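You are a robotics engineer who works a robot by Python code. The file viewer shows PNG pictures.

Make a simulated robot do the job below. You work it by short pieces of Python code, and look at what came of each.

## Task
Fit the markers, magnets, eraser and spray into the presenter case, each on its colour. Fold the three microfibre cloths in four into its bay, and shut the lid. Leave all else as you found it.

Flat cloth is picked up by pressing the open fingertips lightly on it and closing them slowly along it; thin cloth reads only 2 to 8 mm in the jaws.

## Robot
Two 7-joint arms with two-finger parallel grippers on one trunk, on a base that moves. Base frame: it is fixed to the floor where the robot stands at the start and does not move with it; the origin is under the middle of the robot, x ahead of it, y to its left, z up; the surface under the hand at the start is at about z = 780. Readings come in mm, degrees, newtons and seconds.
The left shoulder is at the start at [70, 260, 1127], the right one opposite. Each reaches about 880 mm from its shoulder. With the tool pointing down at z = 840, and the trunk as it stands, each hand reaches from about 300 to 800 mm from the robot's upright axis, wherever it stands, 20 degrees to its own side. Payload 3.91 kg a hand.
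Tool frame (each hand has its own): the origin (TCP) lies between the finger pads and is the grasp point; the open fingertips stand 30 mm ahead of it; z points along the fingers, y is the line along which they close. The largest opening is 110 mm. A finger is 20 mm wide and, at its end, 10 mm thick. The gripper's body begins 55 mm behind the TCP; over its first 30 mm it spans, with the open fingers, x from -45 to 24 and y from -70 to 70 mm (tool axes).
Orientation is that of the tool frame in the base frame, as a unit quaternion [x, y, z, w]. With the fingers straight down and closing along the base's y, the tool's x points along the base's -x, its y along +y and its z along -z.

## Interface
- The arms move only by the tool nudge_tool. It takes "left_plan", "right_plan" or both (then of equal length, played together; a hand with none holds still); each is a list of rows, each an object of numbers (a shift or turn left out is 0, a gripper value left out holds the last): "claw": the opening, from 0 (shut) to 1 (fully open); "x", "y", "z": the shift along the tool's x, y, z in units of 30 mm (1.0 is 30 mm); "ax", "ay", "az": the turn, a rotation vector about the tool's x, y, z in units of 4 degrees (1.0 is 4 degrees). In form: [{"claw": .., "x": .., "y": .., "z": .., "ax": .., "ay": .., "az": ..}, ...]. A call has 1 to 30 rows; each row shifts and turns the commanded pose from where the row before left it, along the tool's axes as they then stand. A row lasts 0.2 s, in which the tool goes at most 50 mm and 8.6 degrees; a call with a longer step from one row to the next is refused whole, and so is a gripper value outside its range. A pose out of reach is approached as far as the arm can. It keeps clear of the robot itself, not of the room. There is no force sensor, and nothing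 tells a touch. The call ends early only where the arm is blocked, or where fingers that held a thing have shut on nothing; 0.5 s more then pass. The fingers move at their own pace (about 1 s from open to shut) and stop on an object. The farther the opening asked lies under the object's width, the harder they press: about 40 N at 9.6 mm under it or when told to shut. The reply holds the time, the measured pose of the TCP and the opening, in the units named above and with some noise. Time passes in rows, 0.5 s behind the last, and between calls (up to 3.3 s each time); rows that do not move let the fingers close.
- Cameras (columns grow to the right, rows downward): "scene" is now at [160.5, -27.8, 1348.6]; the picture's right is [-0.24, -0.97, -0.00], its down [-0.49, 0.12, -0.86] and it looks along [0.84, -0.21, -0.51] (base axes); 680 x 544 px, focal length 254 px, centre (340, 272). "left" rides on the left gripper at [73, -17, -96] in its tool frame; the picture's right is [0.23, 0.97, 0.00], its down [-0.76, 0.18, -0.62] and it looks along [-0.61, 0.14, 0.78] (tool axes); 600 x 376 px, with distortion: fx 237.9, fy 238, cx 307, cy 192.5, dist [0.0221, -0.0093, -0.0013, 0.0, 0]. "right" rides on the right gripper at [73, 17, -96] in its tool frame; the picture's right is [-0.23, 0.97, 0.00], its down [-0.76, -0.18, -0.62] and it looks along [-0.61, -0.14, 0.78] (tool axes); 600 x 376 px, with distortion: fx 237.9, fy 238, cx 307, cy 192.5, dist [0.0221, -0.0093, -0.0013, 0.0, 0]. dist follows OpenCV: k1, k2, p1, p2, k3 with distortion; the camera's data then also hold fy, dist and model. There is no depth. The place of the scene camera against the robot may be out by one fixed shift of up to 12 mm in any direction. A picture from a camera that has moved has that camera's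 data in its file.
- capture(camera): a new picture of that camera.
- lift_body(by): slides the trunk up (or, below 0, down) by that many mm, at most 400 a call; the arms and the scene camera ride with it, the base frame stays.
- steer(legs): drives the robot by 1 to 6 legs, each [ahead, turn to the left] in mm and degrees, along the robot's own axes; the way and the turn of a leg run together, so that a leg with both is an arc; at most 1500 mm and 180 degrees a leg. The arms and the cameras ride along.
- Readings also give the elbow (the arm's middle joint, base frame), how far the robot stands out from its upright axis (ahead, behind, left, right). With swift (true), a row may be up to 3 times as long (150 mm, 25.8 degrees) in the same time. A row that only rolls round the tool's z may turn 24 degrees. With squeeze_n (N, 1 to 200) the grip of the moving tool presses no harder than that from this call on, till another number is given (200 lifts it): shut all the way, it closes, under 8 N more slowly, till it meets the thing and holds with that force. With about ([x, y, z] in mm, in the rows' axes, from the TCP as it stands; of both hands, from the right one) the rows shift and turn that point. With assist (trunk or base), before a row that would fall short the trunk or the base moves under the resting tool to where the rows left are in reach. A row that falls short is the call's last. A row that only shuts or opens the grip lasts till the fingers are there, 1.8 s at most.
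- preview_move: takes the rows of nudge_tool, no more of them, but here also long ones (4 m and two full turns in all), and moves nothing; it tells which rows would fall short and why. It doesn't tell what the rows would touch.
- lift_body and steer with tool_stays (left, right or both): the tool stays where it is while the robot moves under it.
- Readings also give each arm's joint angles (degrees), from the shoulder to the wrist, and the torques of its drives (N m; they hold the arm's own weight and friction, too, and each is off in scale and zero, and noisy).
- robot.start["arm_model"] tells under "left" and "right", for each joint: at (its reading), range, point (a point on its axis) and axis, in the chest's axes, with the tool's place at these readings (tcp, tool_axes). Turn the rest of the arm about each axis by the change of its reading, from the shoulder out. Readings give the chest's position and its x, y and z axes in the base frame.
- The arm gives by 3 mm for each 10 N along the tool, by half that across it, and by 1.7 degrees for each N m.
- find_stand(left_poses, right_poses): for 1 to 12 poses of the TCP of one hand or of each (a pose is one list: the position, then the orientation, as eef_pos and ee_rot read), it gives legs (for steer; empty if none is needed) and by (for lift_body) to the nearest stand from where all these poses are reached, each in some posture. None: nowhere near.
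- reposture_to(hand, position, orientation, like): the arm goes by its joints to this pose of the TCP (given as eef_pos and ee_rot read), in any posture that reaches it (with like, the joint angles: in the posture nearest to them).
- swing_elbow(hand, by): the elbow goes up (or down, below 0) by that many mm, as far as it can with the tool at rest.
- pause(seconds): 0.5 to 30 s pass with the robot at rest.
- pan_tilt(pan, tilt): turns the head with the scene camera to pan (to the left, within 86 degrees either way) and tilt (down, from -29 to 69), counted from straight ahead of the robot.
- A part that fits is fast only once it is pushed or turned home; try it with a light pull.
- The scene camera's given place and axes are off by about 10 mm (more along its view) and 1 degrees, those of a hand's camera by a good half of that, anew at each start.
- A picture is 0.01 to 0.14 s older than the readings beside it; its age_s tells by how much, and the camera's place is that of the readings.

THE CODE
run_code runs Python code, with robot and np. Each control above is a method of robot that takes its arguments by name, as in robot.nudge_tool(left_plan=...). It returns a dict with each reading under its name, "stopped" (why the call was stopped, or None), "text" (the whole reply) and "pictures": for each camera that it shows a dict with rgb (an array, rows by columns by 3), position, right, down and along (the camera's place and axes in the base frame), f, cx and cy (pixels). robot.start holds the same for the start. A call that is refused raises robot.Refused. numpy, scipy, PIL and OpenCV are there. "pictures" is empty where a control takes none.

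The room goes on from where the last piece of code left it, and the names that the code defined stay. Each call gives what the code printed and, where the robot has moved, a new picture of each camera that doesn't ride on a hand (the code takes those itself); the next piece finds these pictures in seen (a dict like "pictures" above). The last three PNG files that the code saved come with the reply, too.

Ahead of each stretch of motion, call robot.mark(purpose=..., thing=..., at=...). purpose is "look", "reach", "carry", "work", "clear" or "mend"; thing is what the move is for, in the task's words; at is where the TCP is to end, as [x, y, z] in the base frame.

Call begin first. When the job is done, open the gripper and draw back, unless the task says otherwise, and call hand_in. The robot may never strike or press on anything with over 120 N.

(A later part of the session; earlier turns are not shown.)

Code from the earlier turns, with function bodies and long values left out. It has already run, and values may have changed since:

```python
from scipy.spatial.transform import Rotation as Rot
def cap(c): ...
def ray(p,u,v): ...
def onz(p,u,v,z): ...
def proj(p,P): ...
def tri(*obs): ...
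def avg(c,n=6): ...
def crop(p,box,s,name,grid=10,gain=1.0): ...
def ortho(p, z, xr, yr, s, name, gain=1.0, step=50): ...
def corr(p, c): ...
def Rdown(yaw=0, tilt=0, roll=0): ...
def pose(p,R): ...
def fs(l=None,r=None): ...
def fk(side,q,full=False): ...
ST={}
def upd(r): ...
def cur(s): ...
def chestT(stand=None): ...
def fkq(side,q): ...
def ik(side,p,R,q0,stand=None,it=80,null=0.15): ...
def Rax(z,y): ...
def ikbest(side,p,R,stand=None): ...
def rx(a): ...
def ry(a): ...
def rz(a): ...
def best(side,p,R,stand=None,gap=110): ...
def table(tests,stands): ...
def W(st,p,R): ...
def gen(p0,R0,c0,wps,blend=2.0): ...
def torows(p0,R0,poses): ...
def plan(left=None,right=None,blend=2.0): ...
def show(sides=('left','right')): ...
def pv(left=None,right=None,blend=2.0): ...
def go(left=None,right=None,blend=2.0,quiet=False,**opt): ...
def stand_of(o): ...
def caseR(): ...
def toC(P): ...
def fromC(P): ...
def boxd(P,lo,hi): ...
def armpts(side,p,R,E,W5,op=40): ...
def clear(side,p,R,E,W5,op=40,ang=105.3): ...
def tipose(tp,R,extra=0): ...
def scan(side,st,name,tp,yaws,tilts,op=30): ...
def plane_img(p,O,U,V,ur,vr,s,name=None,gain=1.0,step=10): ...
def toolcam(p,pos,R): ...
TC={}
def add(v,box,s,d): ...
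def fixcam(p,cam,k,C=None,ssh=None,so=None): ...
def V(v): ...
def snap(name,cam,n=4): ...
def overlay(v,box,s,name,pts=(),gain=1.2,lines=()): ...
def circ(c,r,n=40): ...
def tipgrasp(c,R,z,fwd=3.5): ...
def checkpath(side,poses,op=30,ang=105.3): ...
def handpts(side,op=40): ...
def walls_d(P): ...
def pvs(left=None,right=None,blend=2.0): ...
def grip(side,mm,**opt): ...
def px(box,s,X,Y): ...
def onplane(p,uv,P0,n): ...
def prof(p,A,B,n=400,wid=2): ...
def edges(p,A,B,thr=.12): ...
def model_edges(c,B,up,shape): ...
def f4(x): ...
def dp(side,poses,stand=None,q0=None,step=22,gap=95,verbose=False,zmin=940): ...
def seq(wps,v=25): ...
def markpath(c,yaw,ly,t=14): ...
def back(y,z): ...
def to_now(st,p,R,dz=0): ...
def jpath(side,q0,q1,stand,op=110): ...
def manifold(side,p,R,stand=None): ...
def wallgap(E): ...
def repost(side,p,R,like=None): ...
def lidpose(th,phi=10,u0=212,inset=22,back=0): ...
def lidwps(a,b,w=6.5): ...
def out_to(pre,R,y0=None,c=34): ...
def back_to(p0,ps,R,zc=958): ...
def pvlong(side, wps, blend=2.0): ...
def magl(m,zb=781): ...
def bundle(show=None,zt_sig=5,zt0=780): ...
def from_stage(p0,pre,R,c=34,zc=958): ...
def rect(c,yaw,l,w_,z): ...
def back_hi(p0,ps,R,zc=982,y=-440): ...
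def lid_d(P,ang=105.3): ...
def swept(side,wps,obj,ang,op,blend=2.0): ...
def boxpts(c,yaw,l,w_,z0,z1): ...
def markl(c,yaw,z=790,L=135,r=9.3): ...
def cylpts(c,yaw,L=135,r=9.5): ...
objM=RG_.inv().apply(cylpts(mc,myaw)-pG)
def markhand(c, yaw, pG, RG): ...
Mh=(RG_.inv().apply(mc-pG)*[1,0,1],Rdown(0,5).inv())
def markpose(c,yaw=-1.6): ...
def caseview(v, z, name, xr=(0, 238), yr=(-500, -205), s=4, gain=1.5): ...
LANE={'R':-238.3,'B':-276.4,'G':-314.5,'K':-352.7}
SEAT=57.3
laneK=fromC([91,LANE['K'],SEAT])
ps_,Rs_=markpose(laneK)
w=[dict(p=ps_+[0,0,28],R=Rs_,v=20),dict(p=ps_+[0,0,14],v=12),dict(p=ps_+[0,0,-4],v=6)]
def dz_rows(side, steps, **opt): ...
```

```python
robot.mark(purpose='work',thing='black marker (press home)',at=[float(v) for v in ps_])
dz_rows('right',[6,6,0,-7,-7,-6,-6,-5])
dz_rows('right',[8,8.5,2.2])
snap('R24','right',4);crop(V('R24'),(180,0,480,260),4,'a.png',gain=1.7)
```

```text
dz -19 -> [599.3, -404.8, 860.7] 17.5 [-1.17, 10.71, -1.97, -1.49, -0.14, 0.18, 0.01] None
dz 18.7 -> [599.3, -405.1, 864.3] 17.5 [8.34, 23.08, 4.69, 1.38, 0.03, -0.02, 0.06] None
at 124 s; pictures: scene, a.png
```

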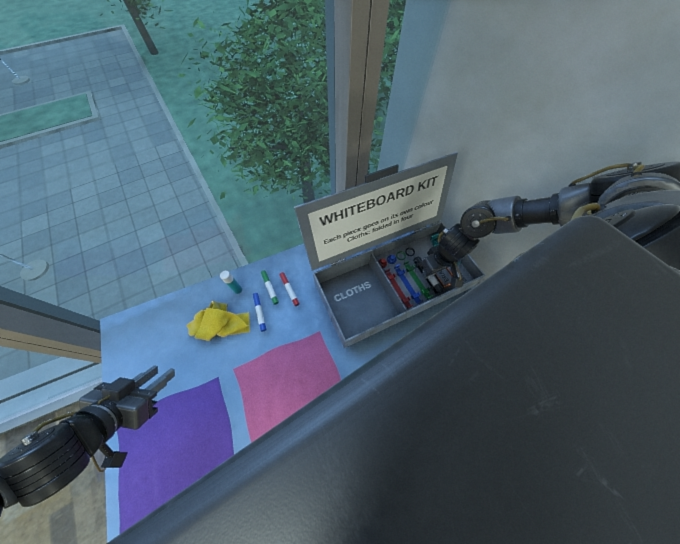

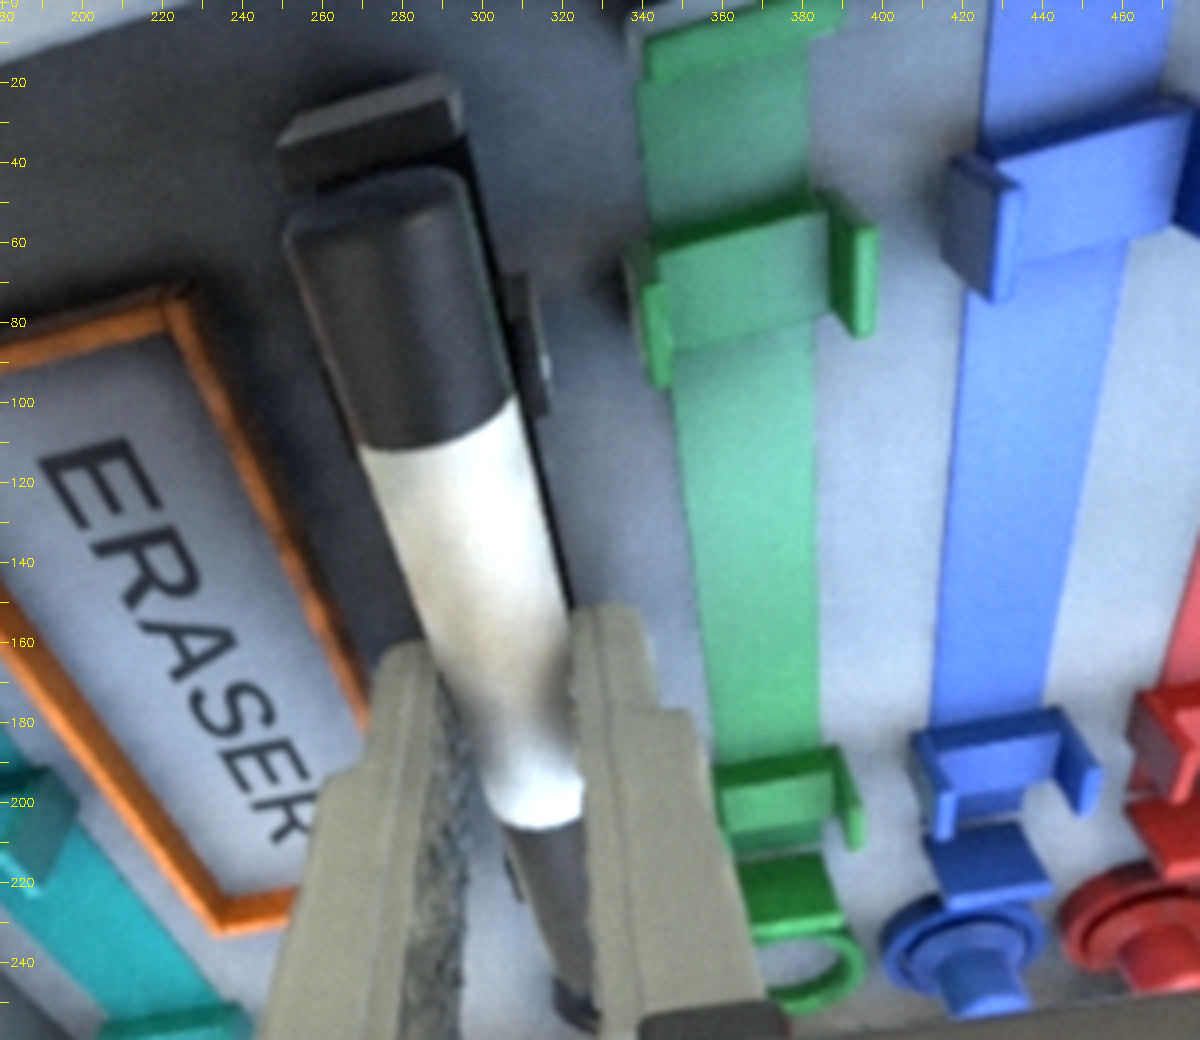

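```python
ey=caseR().apply([0,1,0])
print('divider top',toC(onplane(V('R21'),px((100,0),3,1168,688),fromC([0,-211.3,0]),ey)).round(1),toC(onplane(V('R21'),px((100,0),3,1260,487),fromC([0,-211.3,0]),ey)).round(1))
MK={}
def mk_from(v,box,s,a,b,z=790.3):
    A,B=[onz(V(v),*px(box,s,*q),z) for q in(a,b)];d=B-A;return (A+B)/2,np.degrees(np.arctan2(d[1],d[0])),np.linalg.norm(d)
MK['R']=mk_from('L3',(240,0),6,(97,345),(705,530));MK['G']=mk_from('L3',(240,0),6,(353,85),(1013,345));MK['B']=mk_from('S3',(170,160),5,(290,968),(269,770))
print(MK, mk_from('L0',(230,130),7,(721,187),(596,450)))
dz_rows('right',[-4.3])
robot.mark(purpose='clear',thing='black marker',at=[600,-405,915])
grip('right',27)
p,R=cur('right')
TM=14
def to_marker(p,k,c=42):
    mc,myaw,_=MK[k];Rm=Rdown(myaw,TM);zm=Rm.as_matrix()[:,2];pm=tipgrasp(mc,Rm,785.8,fwd=1.2)
    return [dict(p=p+[-2,0,42],v=25),dict(p=(610,p[1]+45,922),R=Rdown(0,22)),dict(p=(655,-90,922),R=Rdown(0,26),c=c),dict(p=(pm[0]-28,pm[1]-12,900),R=Rdown(myaw,TM+4)),dict(p=pm-42*zm,R=Rm)],pm,Rm
w,pm,Rm=to_marker(p,'R');t=pvs(right=w+[dict(p=pm)]);print(t,swept('right',w+[dict(p=pm)],None,105.3,30))
```

```text
divider top [ 229.  -211.3   81.6] [ 151.2 -211.3   80.6]
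{'R': (array([781.2038054 ,  33.26214087, 790.3       ]), np.float64(3.008468795228644), np.float64(133.8211344046134)), 'G': (array([817.52553139,  91.89034333, 790.3       ]), np.float64(0.7934474129349985), np.float64(132.91223506919243)), 'B': (array([749.89828957, 149.38442915, 790.3       ]), np.float64(-6.912465394741334), np.float64(129.714200835006))} (array([747.62445145, 149.67936089, 790.3       ]), np.float64(-5.493002291507207), np.float64(134.44119120695822))
dz -4.3 -> [599.5, -405.2, 860.8] 17.5 [7.36, 23.47, 4.07, 0.84, -0.09, -0.05, 0.05] None
grip {'right': 27.5} None
18 every row is in reach [10.9, 8.4]
at 125 s; pictures: scene
```

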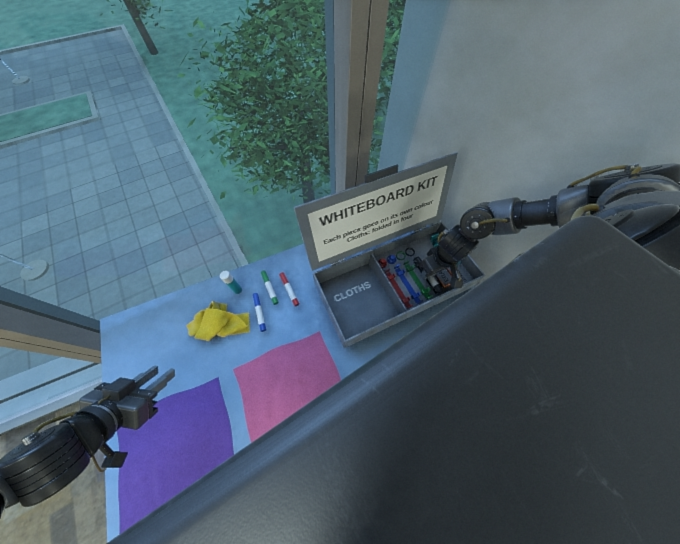

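```python
def to_marker(p,k,c=42):
    mc,myaw,_=MK[k];Rm=Rdown(myaw,TM);zm=Rm.as_matrix()[:,2];pm=tipgrasp(mc,Rm,785.8,fwd=1.2)
    return [dict(p=p+[-2,0,52],v=25),dict(p=(605,p[1]+45,926),R=Rdown(0,22)),dict(p=(655,-60,926),R=Rdown(0,26),c=c),dict(p=(pm[0]-45,pm[1]-2,905),R=Rdown(myaw,TM+5)),dict(p=pm-42*zm,R=Rm)],pm,Rm
w,pm,Rm=to_marker(p,'R');t=pvs(right=w+[dict(p=pm)]);print(t,swept('right',w+[dict(p=pm)],None,105.3,30));assert 'every row' in t
robot.mark(purpose='reach',thing='red marker',at=[float(v) for v in pm])
go(right=w)
def markl(c,yaw,L=135,r=9.5):
    A=Rot.from_euler('z',yaw,degrees=True);t=np.linspace(0,2*np.pi,30)
    return [rect(c,yaw,L,2*r,c[2])]+[A.apply(np.c_[0*t+x,r*np.cos(t),r*np.sin(t)])+c for x in(-L/2,L/2)]
snap('R25','right',6);overlay('R25',(200,0,480,220),4,'a.png',lines=markl(*MK['R'][:2])+markl(*MK['G'][:2]),gain=1.1)
crop(V('R25'),(0,0,600,376),2,'b.png',gain=1.1,grid=20)
snap('S9','scene');crop(V('S9'),(370,220,490,320),8,'c.png',gain=1.4)
```

```text
19 right hand would fall short: row 12 (row 12: joint 5, 7 at its end; short by 22.0 mm and 0.0 degrees; another posture of the arm reaches the last pose) [20.5, 17.0]
Traceback (most recent call last):
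  File "code89", line 4, in <module>
    w,pm,Rm=to_marker(p,'R');t=pvs(right=w+[dict(p=pm)]);print(t,swept('right',w+[dict(p=pm)],None,105.3,30));assert 'every row' in t
                                                                                                                     ^^^^^^^^^^^^^^^^
AssertionError
at 125 s; pictures: scene
```

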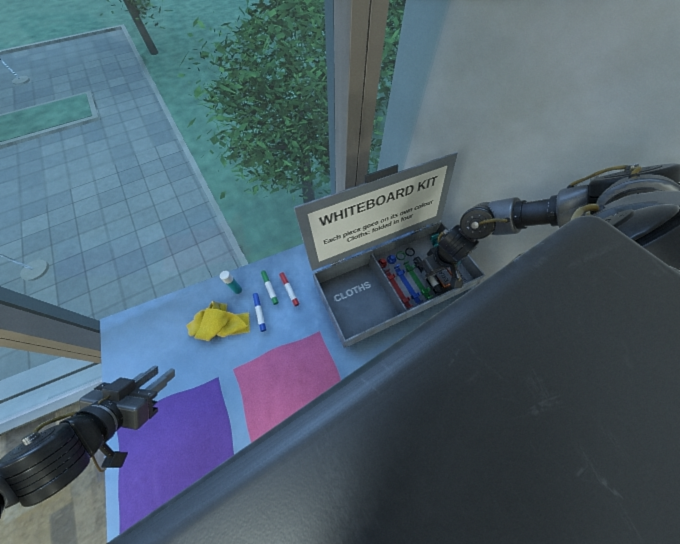

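```python
def to_marker(p,k,c=42,ya=25,x=670):
    mc,myaw,_=MK[k];Rm=Rdown(myaw,TM);zm=Rm.as_matrix()[:,2];pm=tipgrasp(mc,Rm,785.8,fwd=1.2)
    return [dict(p=p+[-2,0,50],v=25),dict(p=(612,p[1]+45,924),R=Rdown(ya*.3,20)),dict(p=(x,-70,924),R=Rdown(ya,26),c=c),dict(p=(pm[0]-35,pm[1]-4,900),R=Rdown(myaw+ya*.4,TM+5)),dict(p=pm-42*zm,R=Rm)],pm,Rm
for ya,x in[(15,660),(25,665),(35,670),(10,685)]:
    w,pm,Rm=to_marker(p,'R',ya=ya,x=x);print(ya,x,pvs(right=w+[dict(p=pm)]),swept('right',w+[dict(p=pm)],None,105.3,30))
```

```text
15 660 18 every row is in reach [18.1, 13.5]
25 665 19 every row is in reach [17.7, 12.8]
35 670 19 every row is in reach [18.1, 13.4]
10 685 18 every row is in reach [17.0, 12.8]
at 125 s; pictures: scene
```

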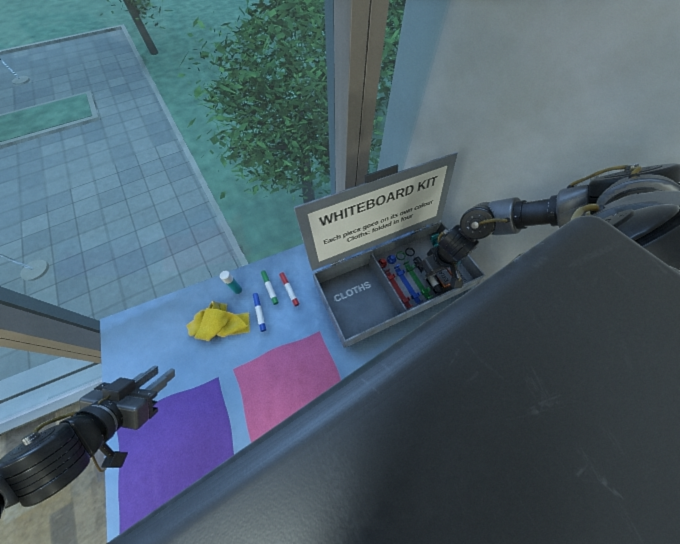

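```python
w,pm,Rm=to_marker(p,'R',ya=18,x=670)
robot.mark(purpose='reach',thing='red marker',at=[float(v) for v in pm])
go(right=w)
def markl(c,yaw,L=135,r=9.5):
    A=Rot.from_euler('z',yaw,degrees=True);t=np.linspace(0,2*np.pi,30)
    return [rect(c,yaw,L,2*r,c[2])]+[A.apply(np.c_[0*t+x,r*np.cos(t),r*np.sin(t)])+c for x in(-L/2,L/2)]
snap('R25','right',6);overlay('R25',(220,0,560,220),4,'a.png',lines=markl(*MK['R'][:2])+markl(*MK['G'][:2])+markl(*MK['B'][:2]),gain=1.1)
snap('S9','scene');crop(V('S9'),(370,220,490,320),8,'c.png',gain=1.4)
```

```text
right rows 17 miss [-0.3, 0.6, 0.6] 0.14
right p [764.7, 33.0, 856.3] z [0.244, 0.012, -0.97] y [-0.052, 0.999, -0.0] open 42.5 
   q [37.1, 11.0, -61.4, 71.8, -60.1, -61.0, 118.3] el [600.0, -207.0, 1132.0] 
   tq [20.5, -2.95, 4.12, 3.79, 0.3, 0.0, 0.01]
t 128.9 base [259.3, 58.4, 6.1] chest [260.0, 63.4, 1423.6] stopped None
at 129 s; pictures: scene, a.png, c.png
```

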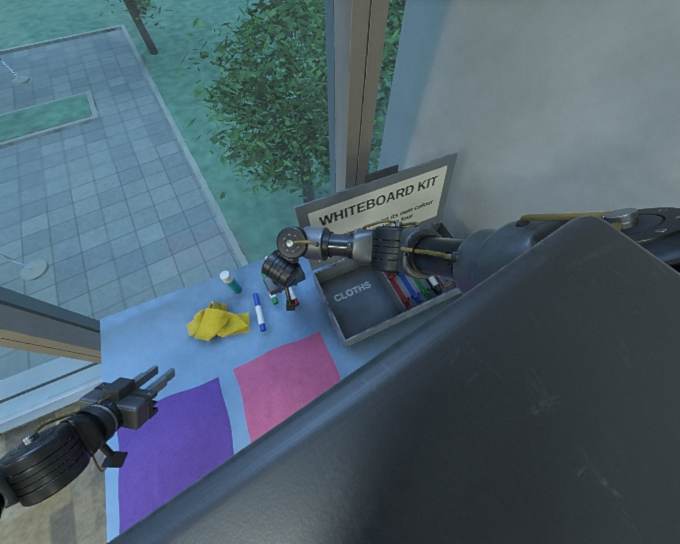

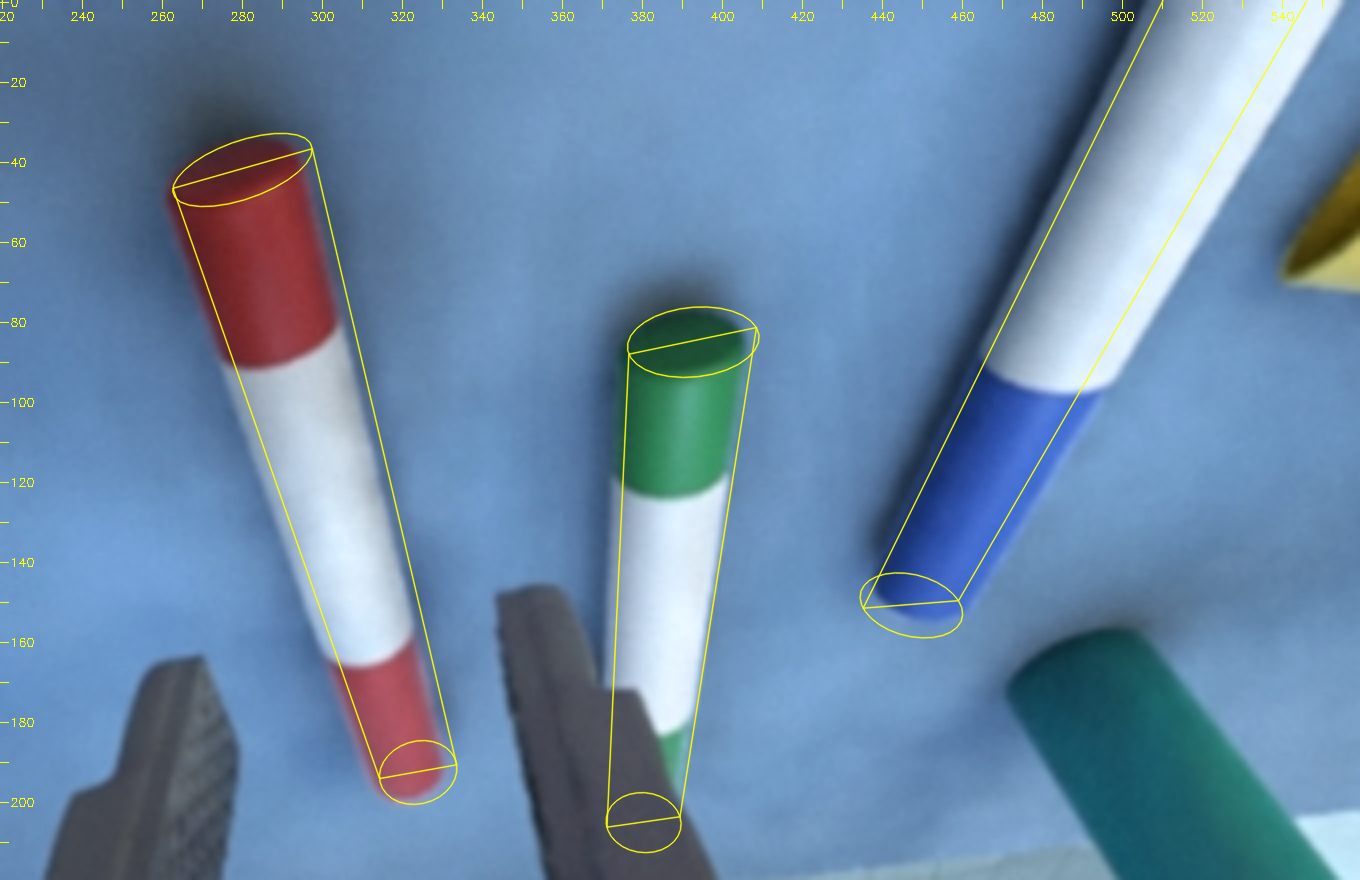

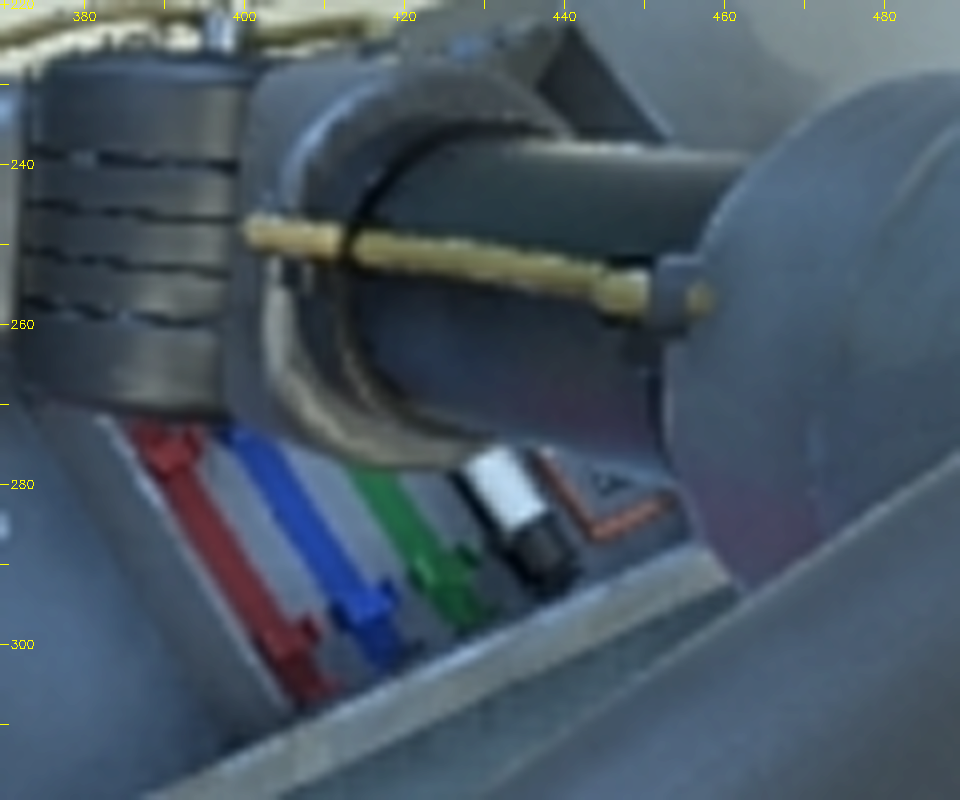

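```python
def band(v,box,s,a,b): return mk_from(v,box,s,a,b)
cK,yK,LK=band('R18',(200,0),4,(359,329),(450,663));OFF=848.6-cK[0];print(cK,yK,LK,OFF)
def mk_band(v,box,s,a,b):
    c,y,L=band(v,box,s,a,b);return c+OFF*np.array([np.cos(np.radians(y)),np.sin(np.radians(y)),0]),y,L
print('old',MK)
MK['R']=mk_band('R25',(220,0),4,(281.5,341.5),(370.5,647.5));MK['G']=mk_band('R25',(220,0),4,(670,479),(648,727))
A=onz(V('R25'),*px((220,0),4,1050,378),790.3);B=onz(V('R25'),*px((220,0),4,1245,0),790.3);d=(A-B)/np.linalg.norm(A-B)
MK['B']=(A+d*(OFF-LK/2),np.degrees(np.arctan2(d[1],d[0])),LK);print(MK)
def grasp_marker(k):
    global Mh,objM
    mc,myaw,_=MK[k];Rm=Rdown(myaw,TM);pm=tipgrasp(mc,Rm,785.8,fwd=1.2)
    go(right=[dict(p=pm,R=Rm,v=22)],quiet=True)
    grip('right',0,squeeze_n=40)
    pG,RG_=cur('right');Mh=(RG_.inv().apply(mc-pG)*[1,0,1],Rdown(0,TM).inv());objM=RG_.inv().apply(cylpts(mc,myaw)-pG);print(Mh[0].round(1))
    return pG
def lanepose(k,dz=0,roll=0):
    c=fromC([91,LANE[k],SEAT+.4+dz]);R=caseR()*Rot.from_euler('x',roll,degrees=True)*Mh[1].inv();return c-R.apply(Mh[0]),R
def to_lane(pG,k,ya=18,x=670,roll=0):
    ph,Rh=lanepose(k,30,roll)
    return [dict(p=pG+[-10,0,60],v=30),dict(p=(pG[0]-60,min(pG[1],40)-10,922),R=Rdown(ya*.6,TM+5)),dict(p=(x,-90,930),R=Rdown(ya,22)),dict(p=(605,ph[1]+10,928),R=Rdown(0,18)),dict(p=ph,R=Rh,v=25)]
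pG=grasp_marker('R')
snap('R26','right',4);overlay('R26',(200,0,440,280),3,'a.png',lines=markl(*MK['R'][:2]),gain=1.2)
w=to_lane(pG,'R',roll=3);fin=[dict(zip(('p','R'),lanepose('R',0,3)))]
print(pvs(right=w+fin),swept('right',w+fin,objM,105.3,18))
```

```text
[836.74161592 -84.35452227 790.3       ] 5.5695327053405705 65.43093482607543 11.858384083241504
old {'R': (array([781.2038054 ,  33.26214087, 790.3       ]), np.float64(3.008468795228644), np.float64(133.8211344046134)), 'G': (array([817.52553139,  91.89034333, 790.3       ]), np.float64(0.7934474129349985), np.float64(132.91223506919243)), 'B': (array([749.89828957, 149.38442915, 790.3       ]), np.float64(-6.912465394741334), np.float64(129.714200835006))}
{'R': (array([782.68296312,  31.42075991, 790.3       ]), np.float64(2.4711417067418546), np.float64(66.95823360769512)), 'G': (array([821.75478884,  90.88276954, 790.3       ]), np.float64(1.0454014042119553), np.float64(69.36544542836126)), 'B': (array([748.00474668, 150.74062582, 790.3       ]), np.float64(-4.124020296007288), np.float64(65.43093482607543))}
right rows 4 miss [0.1, 0.3, -0.2] 0.45
grip {'right': 17.5} None
[-0.2 -0.  24.9]
16 every row is in reach [19.2, 2.9, 16.5, 14.1]
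at 131 s; pictures: scene, a.png
```

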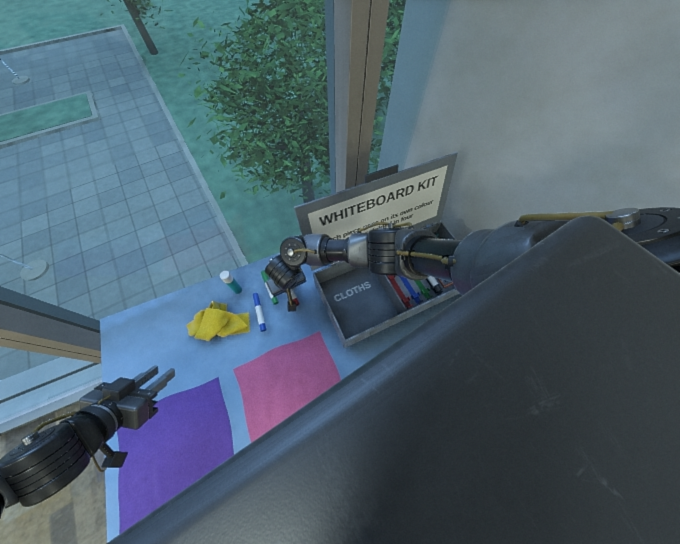

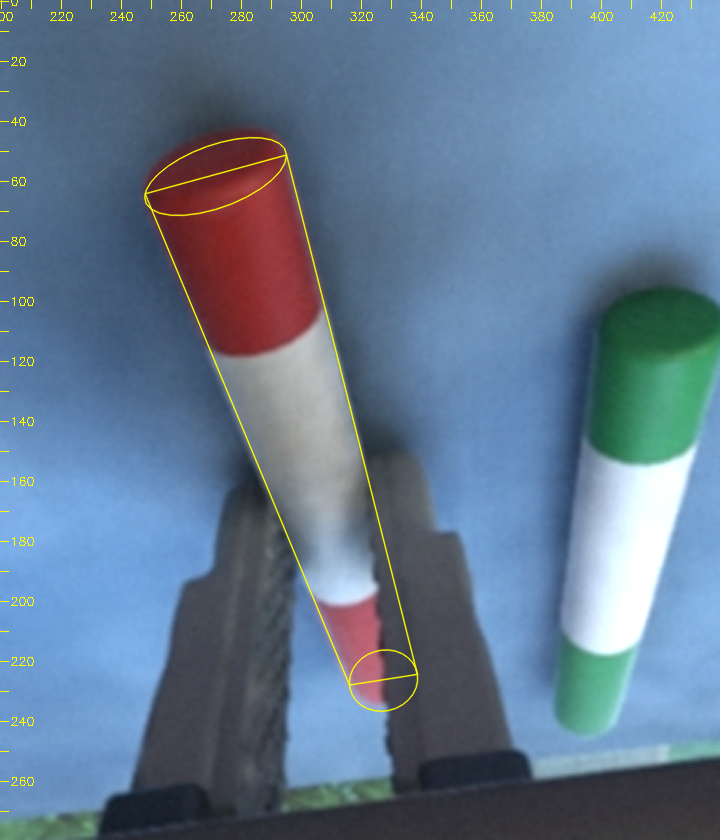

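```python
Mh=(Mh[0]+Rdown(0,TM).inv().apply([-1.3,0,0]),Mh[1])
w=to_lane(pG,'R',roll=3)
robot.mark(purpose='carry',thing='red marker',at=[float(v) for v in lanepose('R',0,3)[0]])
go(right=w)
snap('R27','right',6)
def lanecheck(v,name):
    p,R=cur('right');c=p+R.apply(Mh[0]);print('marker centre in case',toC(c).round(1))
    caseview(v,41.3,name,xr=(0,238),yr=(-400,-200),s=4.5)
lanecheck('R27','a.png')
crop(V('R27'),(100,0,460,260),3,'b.png',gain=1.5)
```

```text
right rows 15 miss [-1.3, -0.1, 0.2] 0.32
right p [599.0, -291.8, 891.9] z [0.249, 0.043, -0.968] y [0.028, 0.998, 0.052] open 17.5 
   q [21.3, 67.8, -75.3, 117.0, -29.8, -45.4, 115.0] el [463.0, -517.0, 1268.0] 
   tq [8.08, 17.93, 3.74, 3.29, 0.35, -0.04, -0.02]
t 134.5 base [259.4, 58.4, 6.1] chest [259.9, 63.1, 1424.1] stopped None
marker centre in case [  89.8 -238.5   87.9]
at 135 s; pictures: scene, a.png, b.png
```

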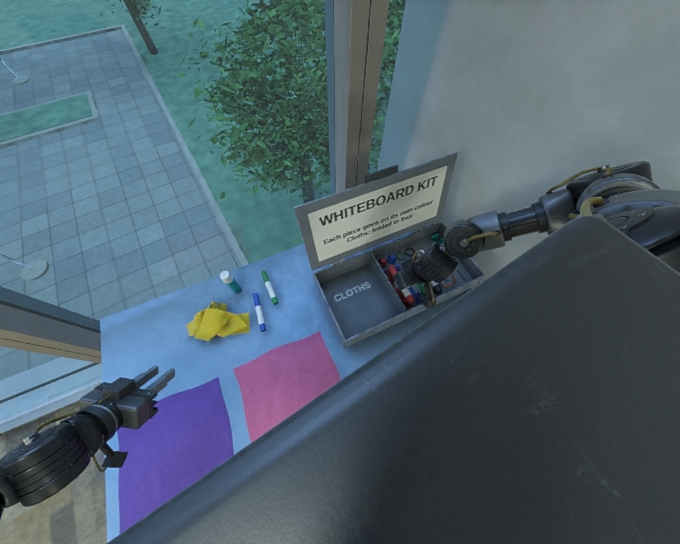

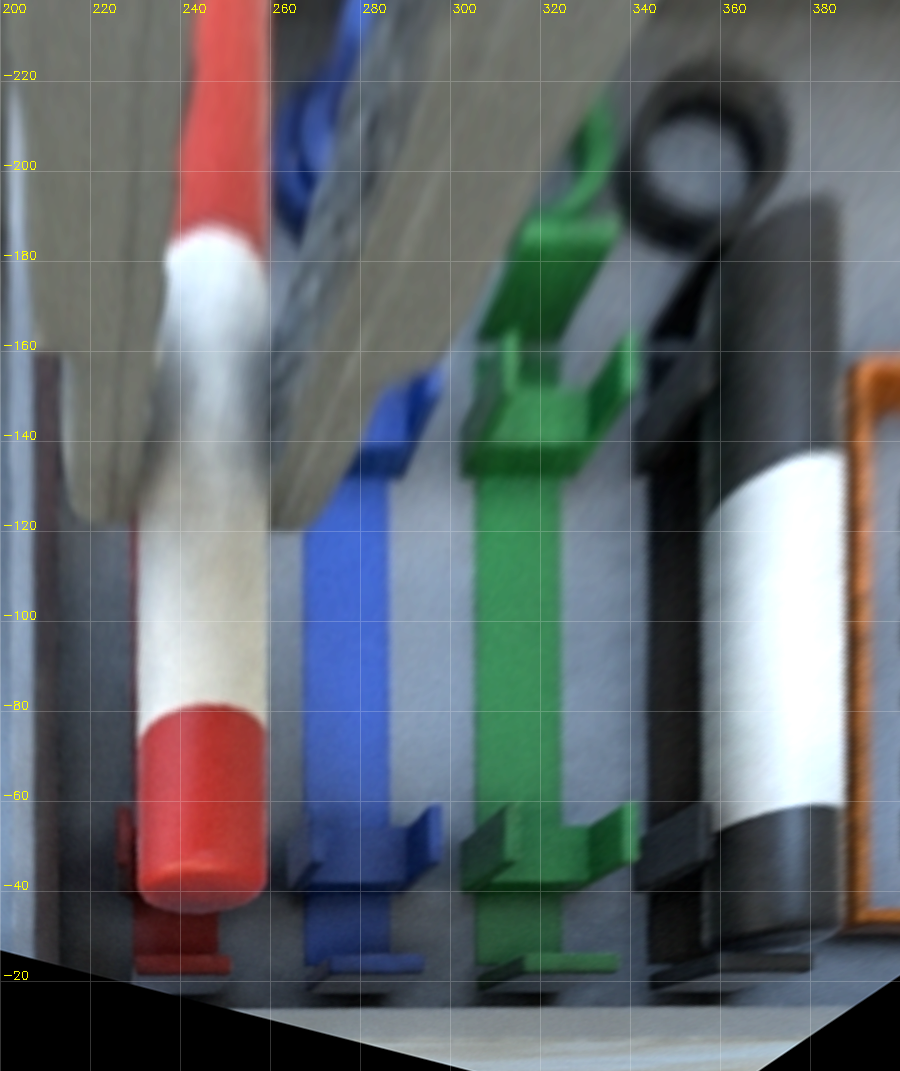

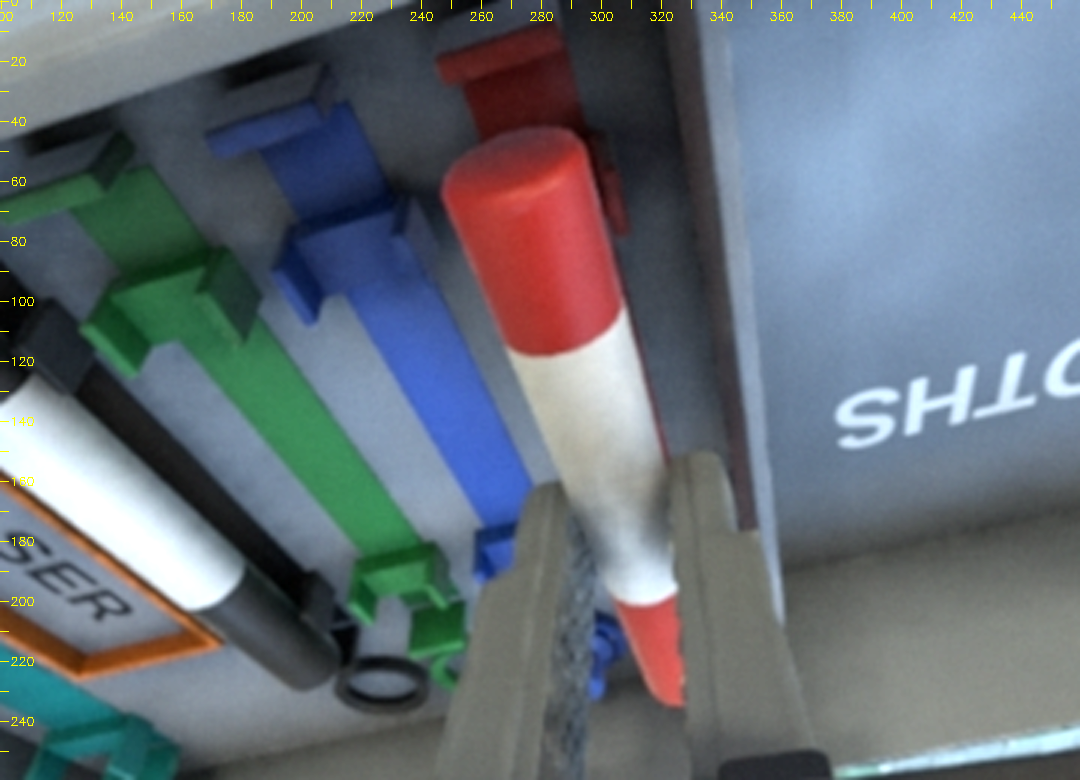

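```python
def settled(side):
    p=avg(side,3);T=TC[side]
    Rc=np.array([p['right'],p['down'],p['along']]).T;Rt=np.array([T['right'],T['down'],T['along']]).T
    R=Rot.from_matrix(Rc@Rt.T);return np.array(p['position'])-R.apply(T['position']),R
ps,Rs=settled('right');print('reading',cur('right')[0],'now',ps.round(1),'target',lanepose('R',30,3)[0].round(1))
for k in LANE: LANE[k]-=0.4
def set_marker(k,roll=0):
    ps_,Rs_=lanepose(k,0,roll)
    go(right=[dict(p=ps_+[0,0,14],R=Rs_,v=12),dict(p=ps_+[0,0,-2],v=6)],blend=1.2)
    p,R=cur('right');print('marker centre in case',toC(p+R.apply(Mh[0])).round(1))
ST['right_eef_pos']=ps.tolist()
set_marker('R',3)
snap('R28','right',4);crop(V('R28'),(160,0,420,260),4,'a.png',gain=1.7)
```

```text
reading [ 599.  -291.8  891.9] now [ 599.4 -291.9  891.9] target [ 600.3 -291.7  891.7]
right rows 6 miss [0.1, 0.4, 2.3] 0.26
right p [600.4, -291.7, 862.0] z [0.239, 0.046, -0.97] y [0.028, 0.998, 0.054] open 17.5 
   q [21.2, 65.1, -77.9, 111.3, -25.3, -43.1, 111.4] el [467.0, -508.0, 1252.0] 
   tq [6.56, 15.28, 1.99, 2.17, -0.24, 0.32, 0.06]
t 136.0 base [259.4, 58.4, 6.1] chest [259.3, 64.0, 1423.7] stopped None
marker centre in case [  90.9 -238.3   57.9]
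at 136 s; pictures: scene, a.png
```

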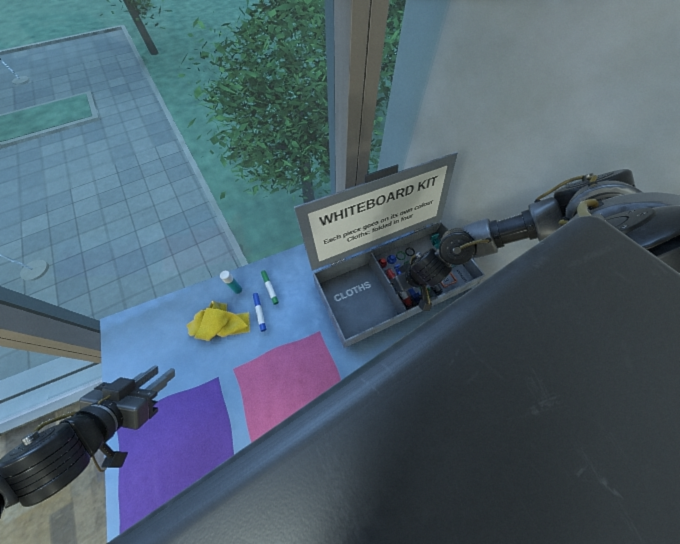

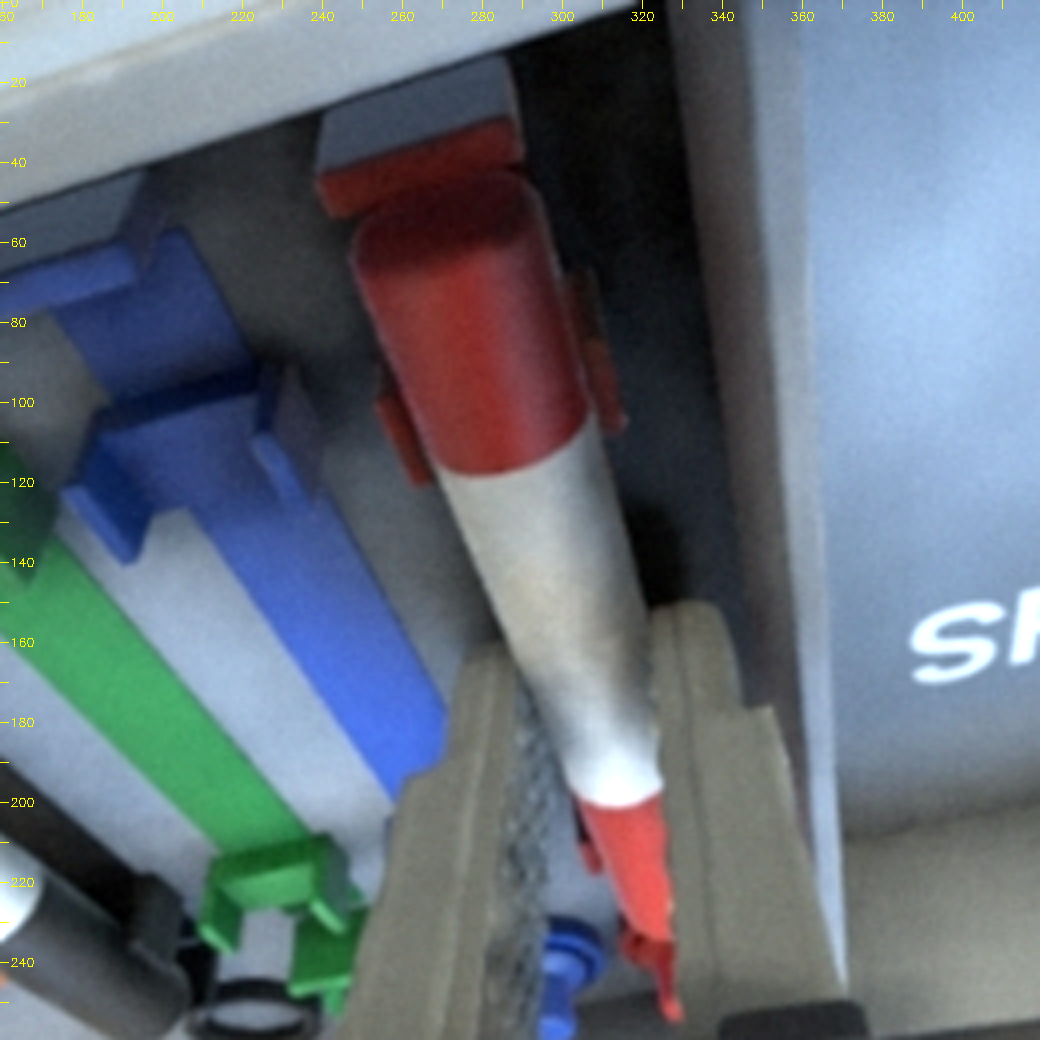

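```python
def try_paths(mk,opts,obj=None,op=30,minclr=2):
    for o in opts:
        w,fin=mk(**o);t=pvs(right=w+fin);cl=swept('right',w+fin,obj,105.3,op);print(o,t,cl)
        if 'every row' in t and cl[0]>10 and min(cl)>minclr: return w
    raise RuntimeError('no path')
robot.mark(purpose='clear',thing='red marker',at=[600,-292,912])
grip('right',23)
p,R=cur('right');MK['G']=(np.array([818.2,90.7,790.3]),1.0,135)
def mk(ya,x,k='G'):
    w,pm,Rm=to_marker(p,k,ya=ya,x=x);w[0]['c']=23;w[0]['p']=p+[-2,-2,50];w[1]['c']=23;return w,[dict(p=pm)]
w=try_paths(mk,[dict(ya=18,x=670),dict(ya=28,x=675),dict(ya=10,x=690)],op=23,minclr=0)
robot.mark(purpose='reach',thing='green marker',at=[float(v) for v in mk(18,670)[1][0]['p']])
go(right=w)
snap('R29','right',6);overlay('R29',(220,0,600,220),4,'a.png',lines=markl(*MK['G'][:2])+markl(*MK['B'][:2]),gain=1.1)
```

```text
grip {'right': 22.4} None
{'ya': 18, 'x': 670} 16 every row is in reach [27.8, 0.4]
right rows 15 miss [0.1, -0.5, -0.5] 0.28
right p [802.1, 89.9, 855.2] z [0.244, -0.0, -0.97] y [-0.016, 1.0, -0.004] open 42.5 
   q [46.5, 0.9, -71.6, 53.1, -54.5, -51.6, 120.3] el [635.0, -134.0, 1170.0] 
   tq [24.41, -6.4, 4.13, 3.01, 0.24, -0.02, 0.01]
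t 140.5 base [259.4, 58.4, 6.1] chest [260.1, 63.3, 1423.7] stopped None
at 140 s; pictures: scene, a.png
```

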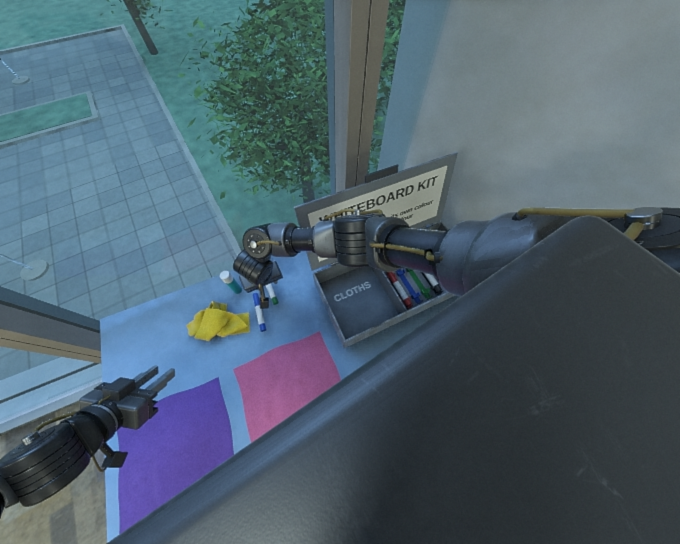

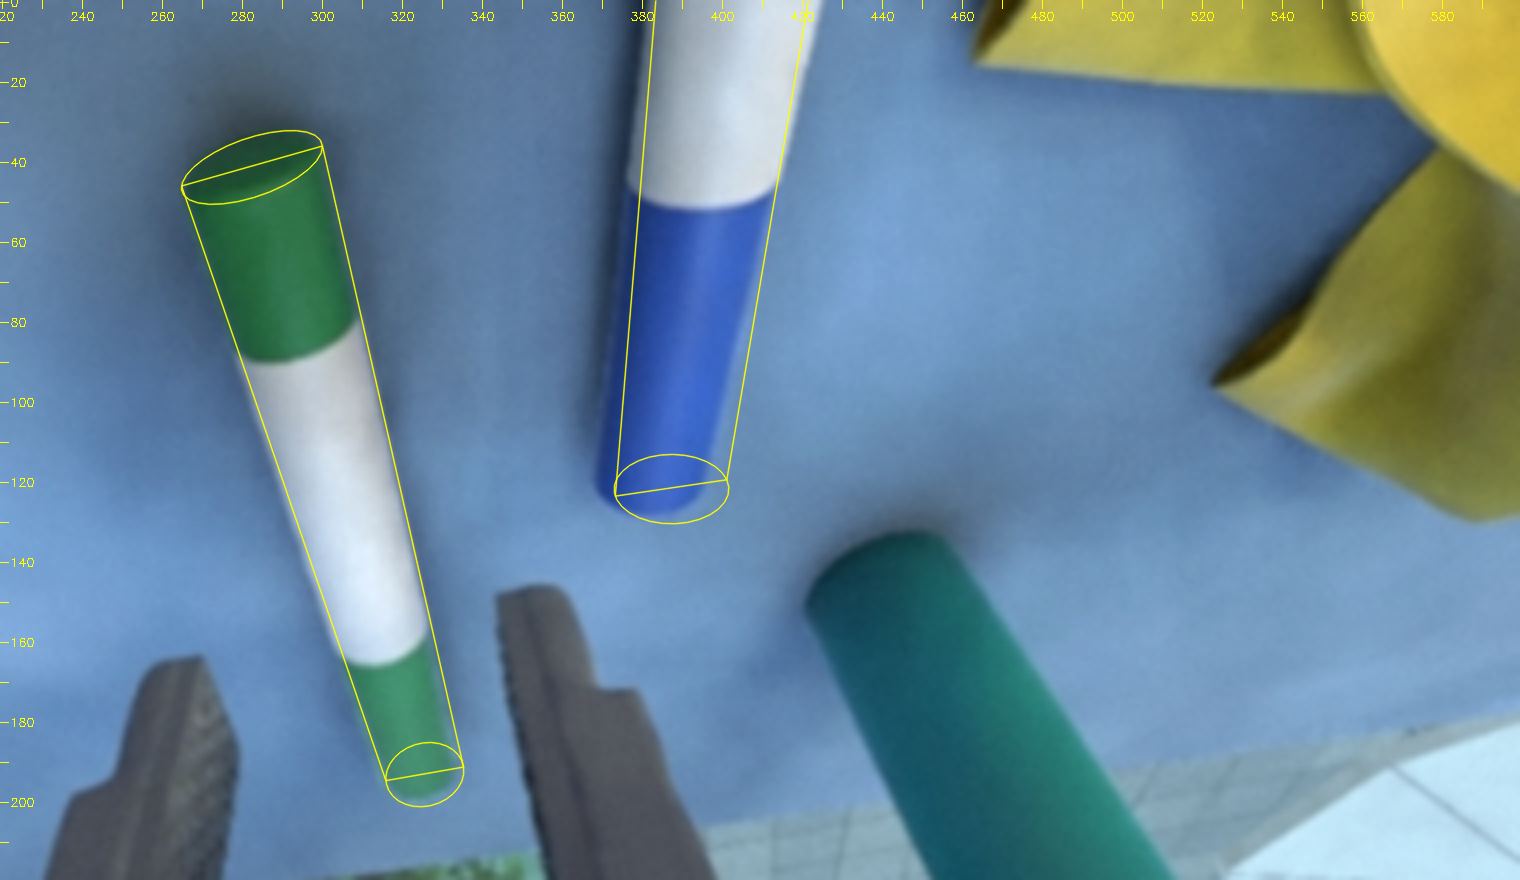

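```python
A=onz(V('R29'),*px((220,0),4,650,480),790.3);B=onz(V('R29'),*px((220,0),4,733,0),790.3);d=(A-B)/np.linalg.norm(A-B)
MK['B']=(A-d*66.5,np.degrees(np.arctan2(d[1],d[0])),135);print(MK['B'])
MK['G']=(np.array([818.0,90.4,790.3]),0.7,135)
pG=grasp_marker('G')
snap('R30','right',4);overlay('R30',(200,0,440,280),3,'c.png',lines=markl(*MK['G'][:2]),gain=1.2)
def mk(ya,x,k='G'): return to_lane(pG,k,ya,x),[dict(zip(('p','R'),lanepose(k)))]
w=try_paths(mk,[dict(ya=18,x=670),dict(ya=28,x=670),dict(ya=10,x=675)],obj=objM,op=18)
robot.mark(purpose='carry',thing='green marker',at=[float(v) for v in lanepose('G')[0]])
go(right=w)
snap('R31','right',6);lanecheck('R31','a.png')
```

```text
(array([746.70060127, 149.24013553, 790.3       ]), np.float64(-5.949155451774545), 135)
right rows 4 miss [0.3, 0.7, -0.5] 0.33
grip {'right': 17.5} None
[ 0.5 -0.  24.7]
{'ya': 18, 'x': 670} 18 every row is in reach [16.8, 24.8, 9.9, 15.7]
right rows 18 miss [-2.0, -0.2, -3.0] 0.34
right p [595.6, -367.2, 888.8] z [0.246, -0.004, -0.969] y [0.03, 1.0, 0.004] open 17.5 
   q [12.8, 74.4, -68.5, 112.1, -24.6, -37.8, 106.8] el [436.0, -538.0, 1300.0] 
   tq [6.72, 22.04, 3.85, 2.45, 0.27, 0.02, 0.01]
t 146.5 base [259.4, 58.4, 6.1] chest [260.0, 63.2, 1423.7] stopped None
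marker centre in case [  89.1 -315.1   84.8]
at 147 s; pictures: scene, c.png, a.png
```

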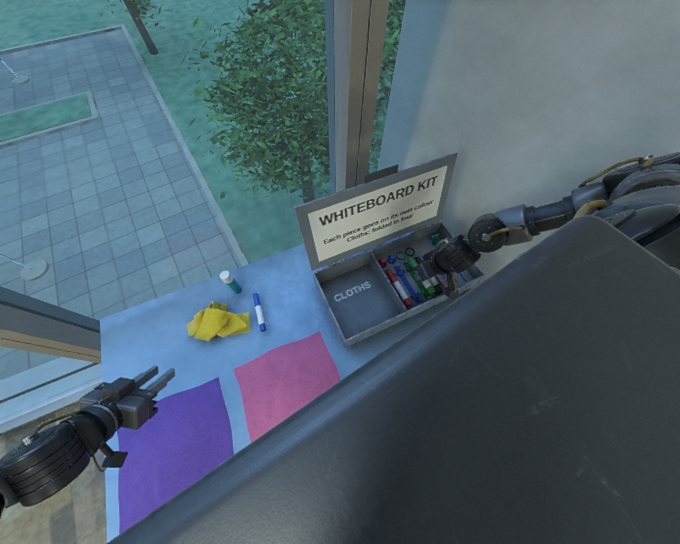

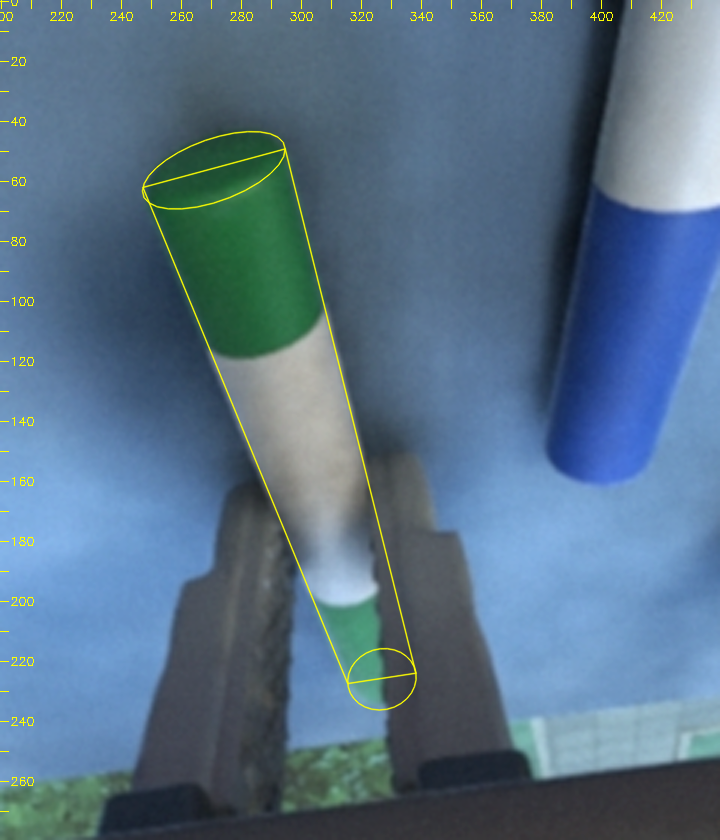

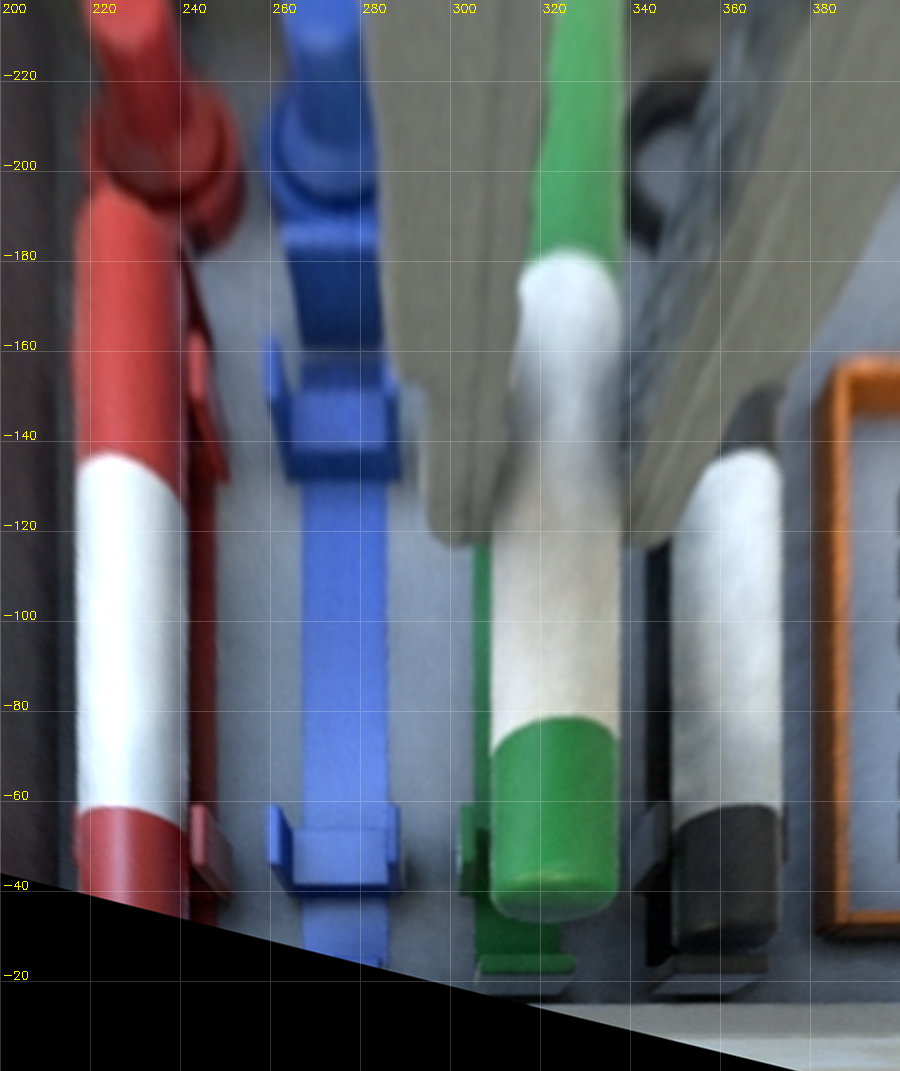

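```python
def resync(side):
    ps,Rs=settled(side);ST[side+'_eef_pos']=ps.tolist();ST[side+'_ee_rot']=Rs.as_quat().tolist()
resync('right');set_marker('G')
p,R=cur('right');zc=toC(p+R.apply(Mh[0]))[2]
snap('R32','right',4);crop(V('R32'),(160,0,420,260),3,'c.png',gain=1.7)
assert zc<59
robot.mark(purpose='clear',thing='green marker',at=[600,-367,912])
grip('right',25)
p,R=cur('right')
def mk(ya,x,k='B'):
    w,pm,Rm=to_marker(p,k,ya=ya,x=x);w[0]['c']=25;w[1]['c']=25;return w,[dict(p=pm)]
w=try_paths(mk,[dict(ya=18,x=670),dict(ya=28,x=675),dict(ya=35,x=680),dict(ya=10,x=690)],op=25)
robot.mark(purpose='reach',thing='blue marker',at=[float(v) for v in mk(18,670)[1][0]['p']])
go(right=w)
snap('R33','right',6);overlay('R33',(220,0,600,240),4,'a.png',lines=markl(*MK['B'][:2]),gain=1.1)
```

```text
right rows 5 miss [-0.3, 0.7, 2.1] 0.27
right p [597.3, -366.3, 861.9] z [0.238, -0.006, -0.971] y [0.03, 1.0, 0.002] open 17.5 
   q [12.0, 71.0, -68.8, 107.0, -22.8, -36.6, 104.1] el [438.0, -529.0, 1279.0] 
   tq [6.21, 21.76, 3.43, 2.21, 0.24, 0.05, 0.13]
t 148.1 base [259.4, 58.4, 6.1] chest [259.9, 63.6, 1423.7] stopped None
marker centre in case [  90.6 -314.2   57.8]
grip {'right': 24.5} None
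{'ya': 18, 'x': 670} 19 every row is in reach [64.5, 18.5]
right rows 18 miss [0.6, -0.2, -0.9] 0.31
right p [731.2, 150.7, 854.8] z [0.241, -0.03, -0.97] y [0.103, 0.995, -0.005] open 40.5 
   q [38.4, -5.9, -65.5, 57.0, -54.1, -66.9, 126.6] el [591.0, -95.0, 1139.0] 
   tq [20.17, -9.58, 3.24, 4.02, 0.21, 0.0, -0.08]
t 153.2 base [259.4, 58.4, 6.1] chest [260.2, 63.5, 1424.0] stopped None
at 153 s; pictures: scene, c.png, a.png
```

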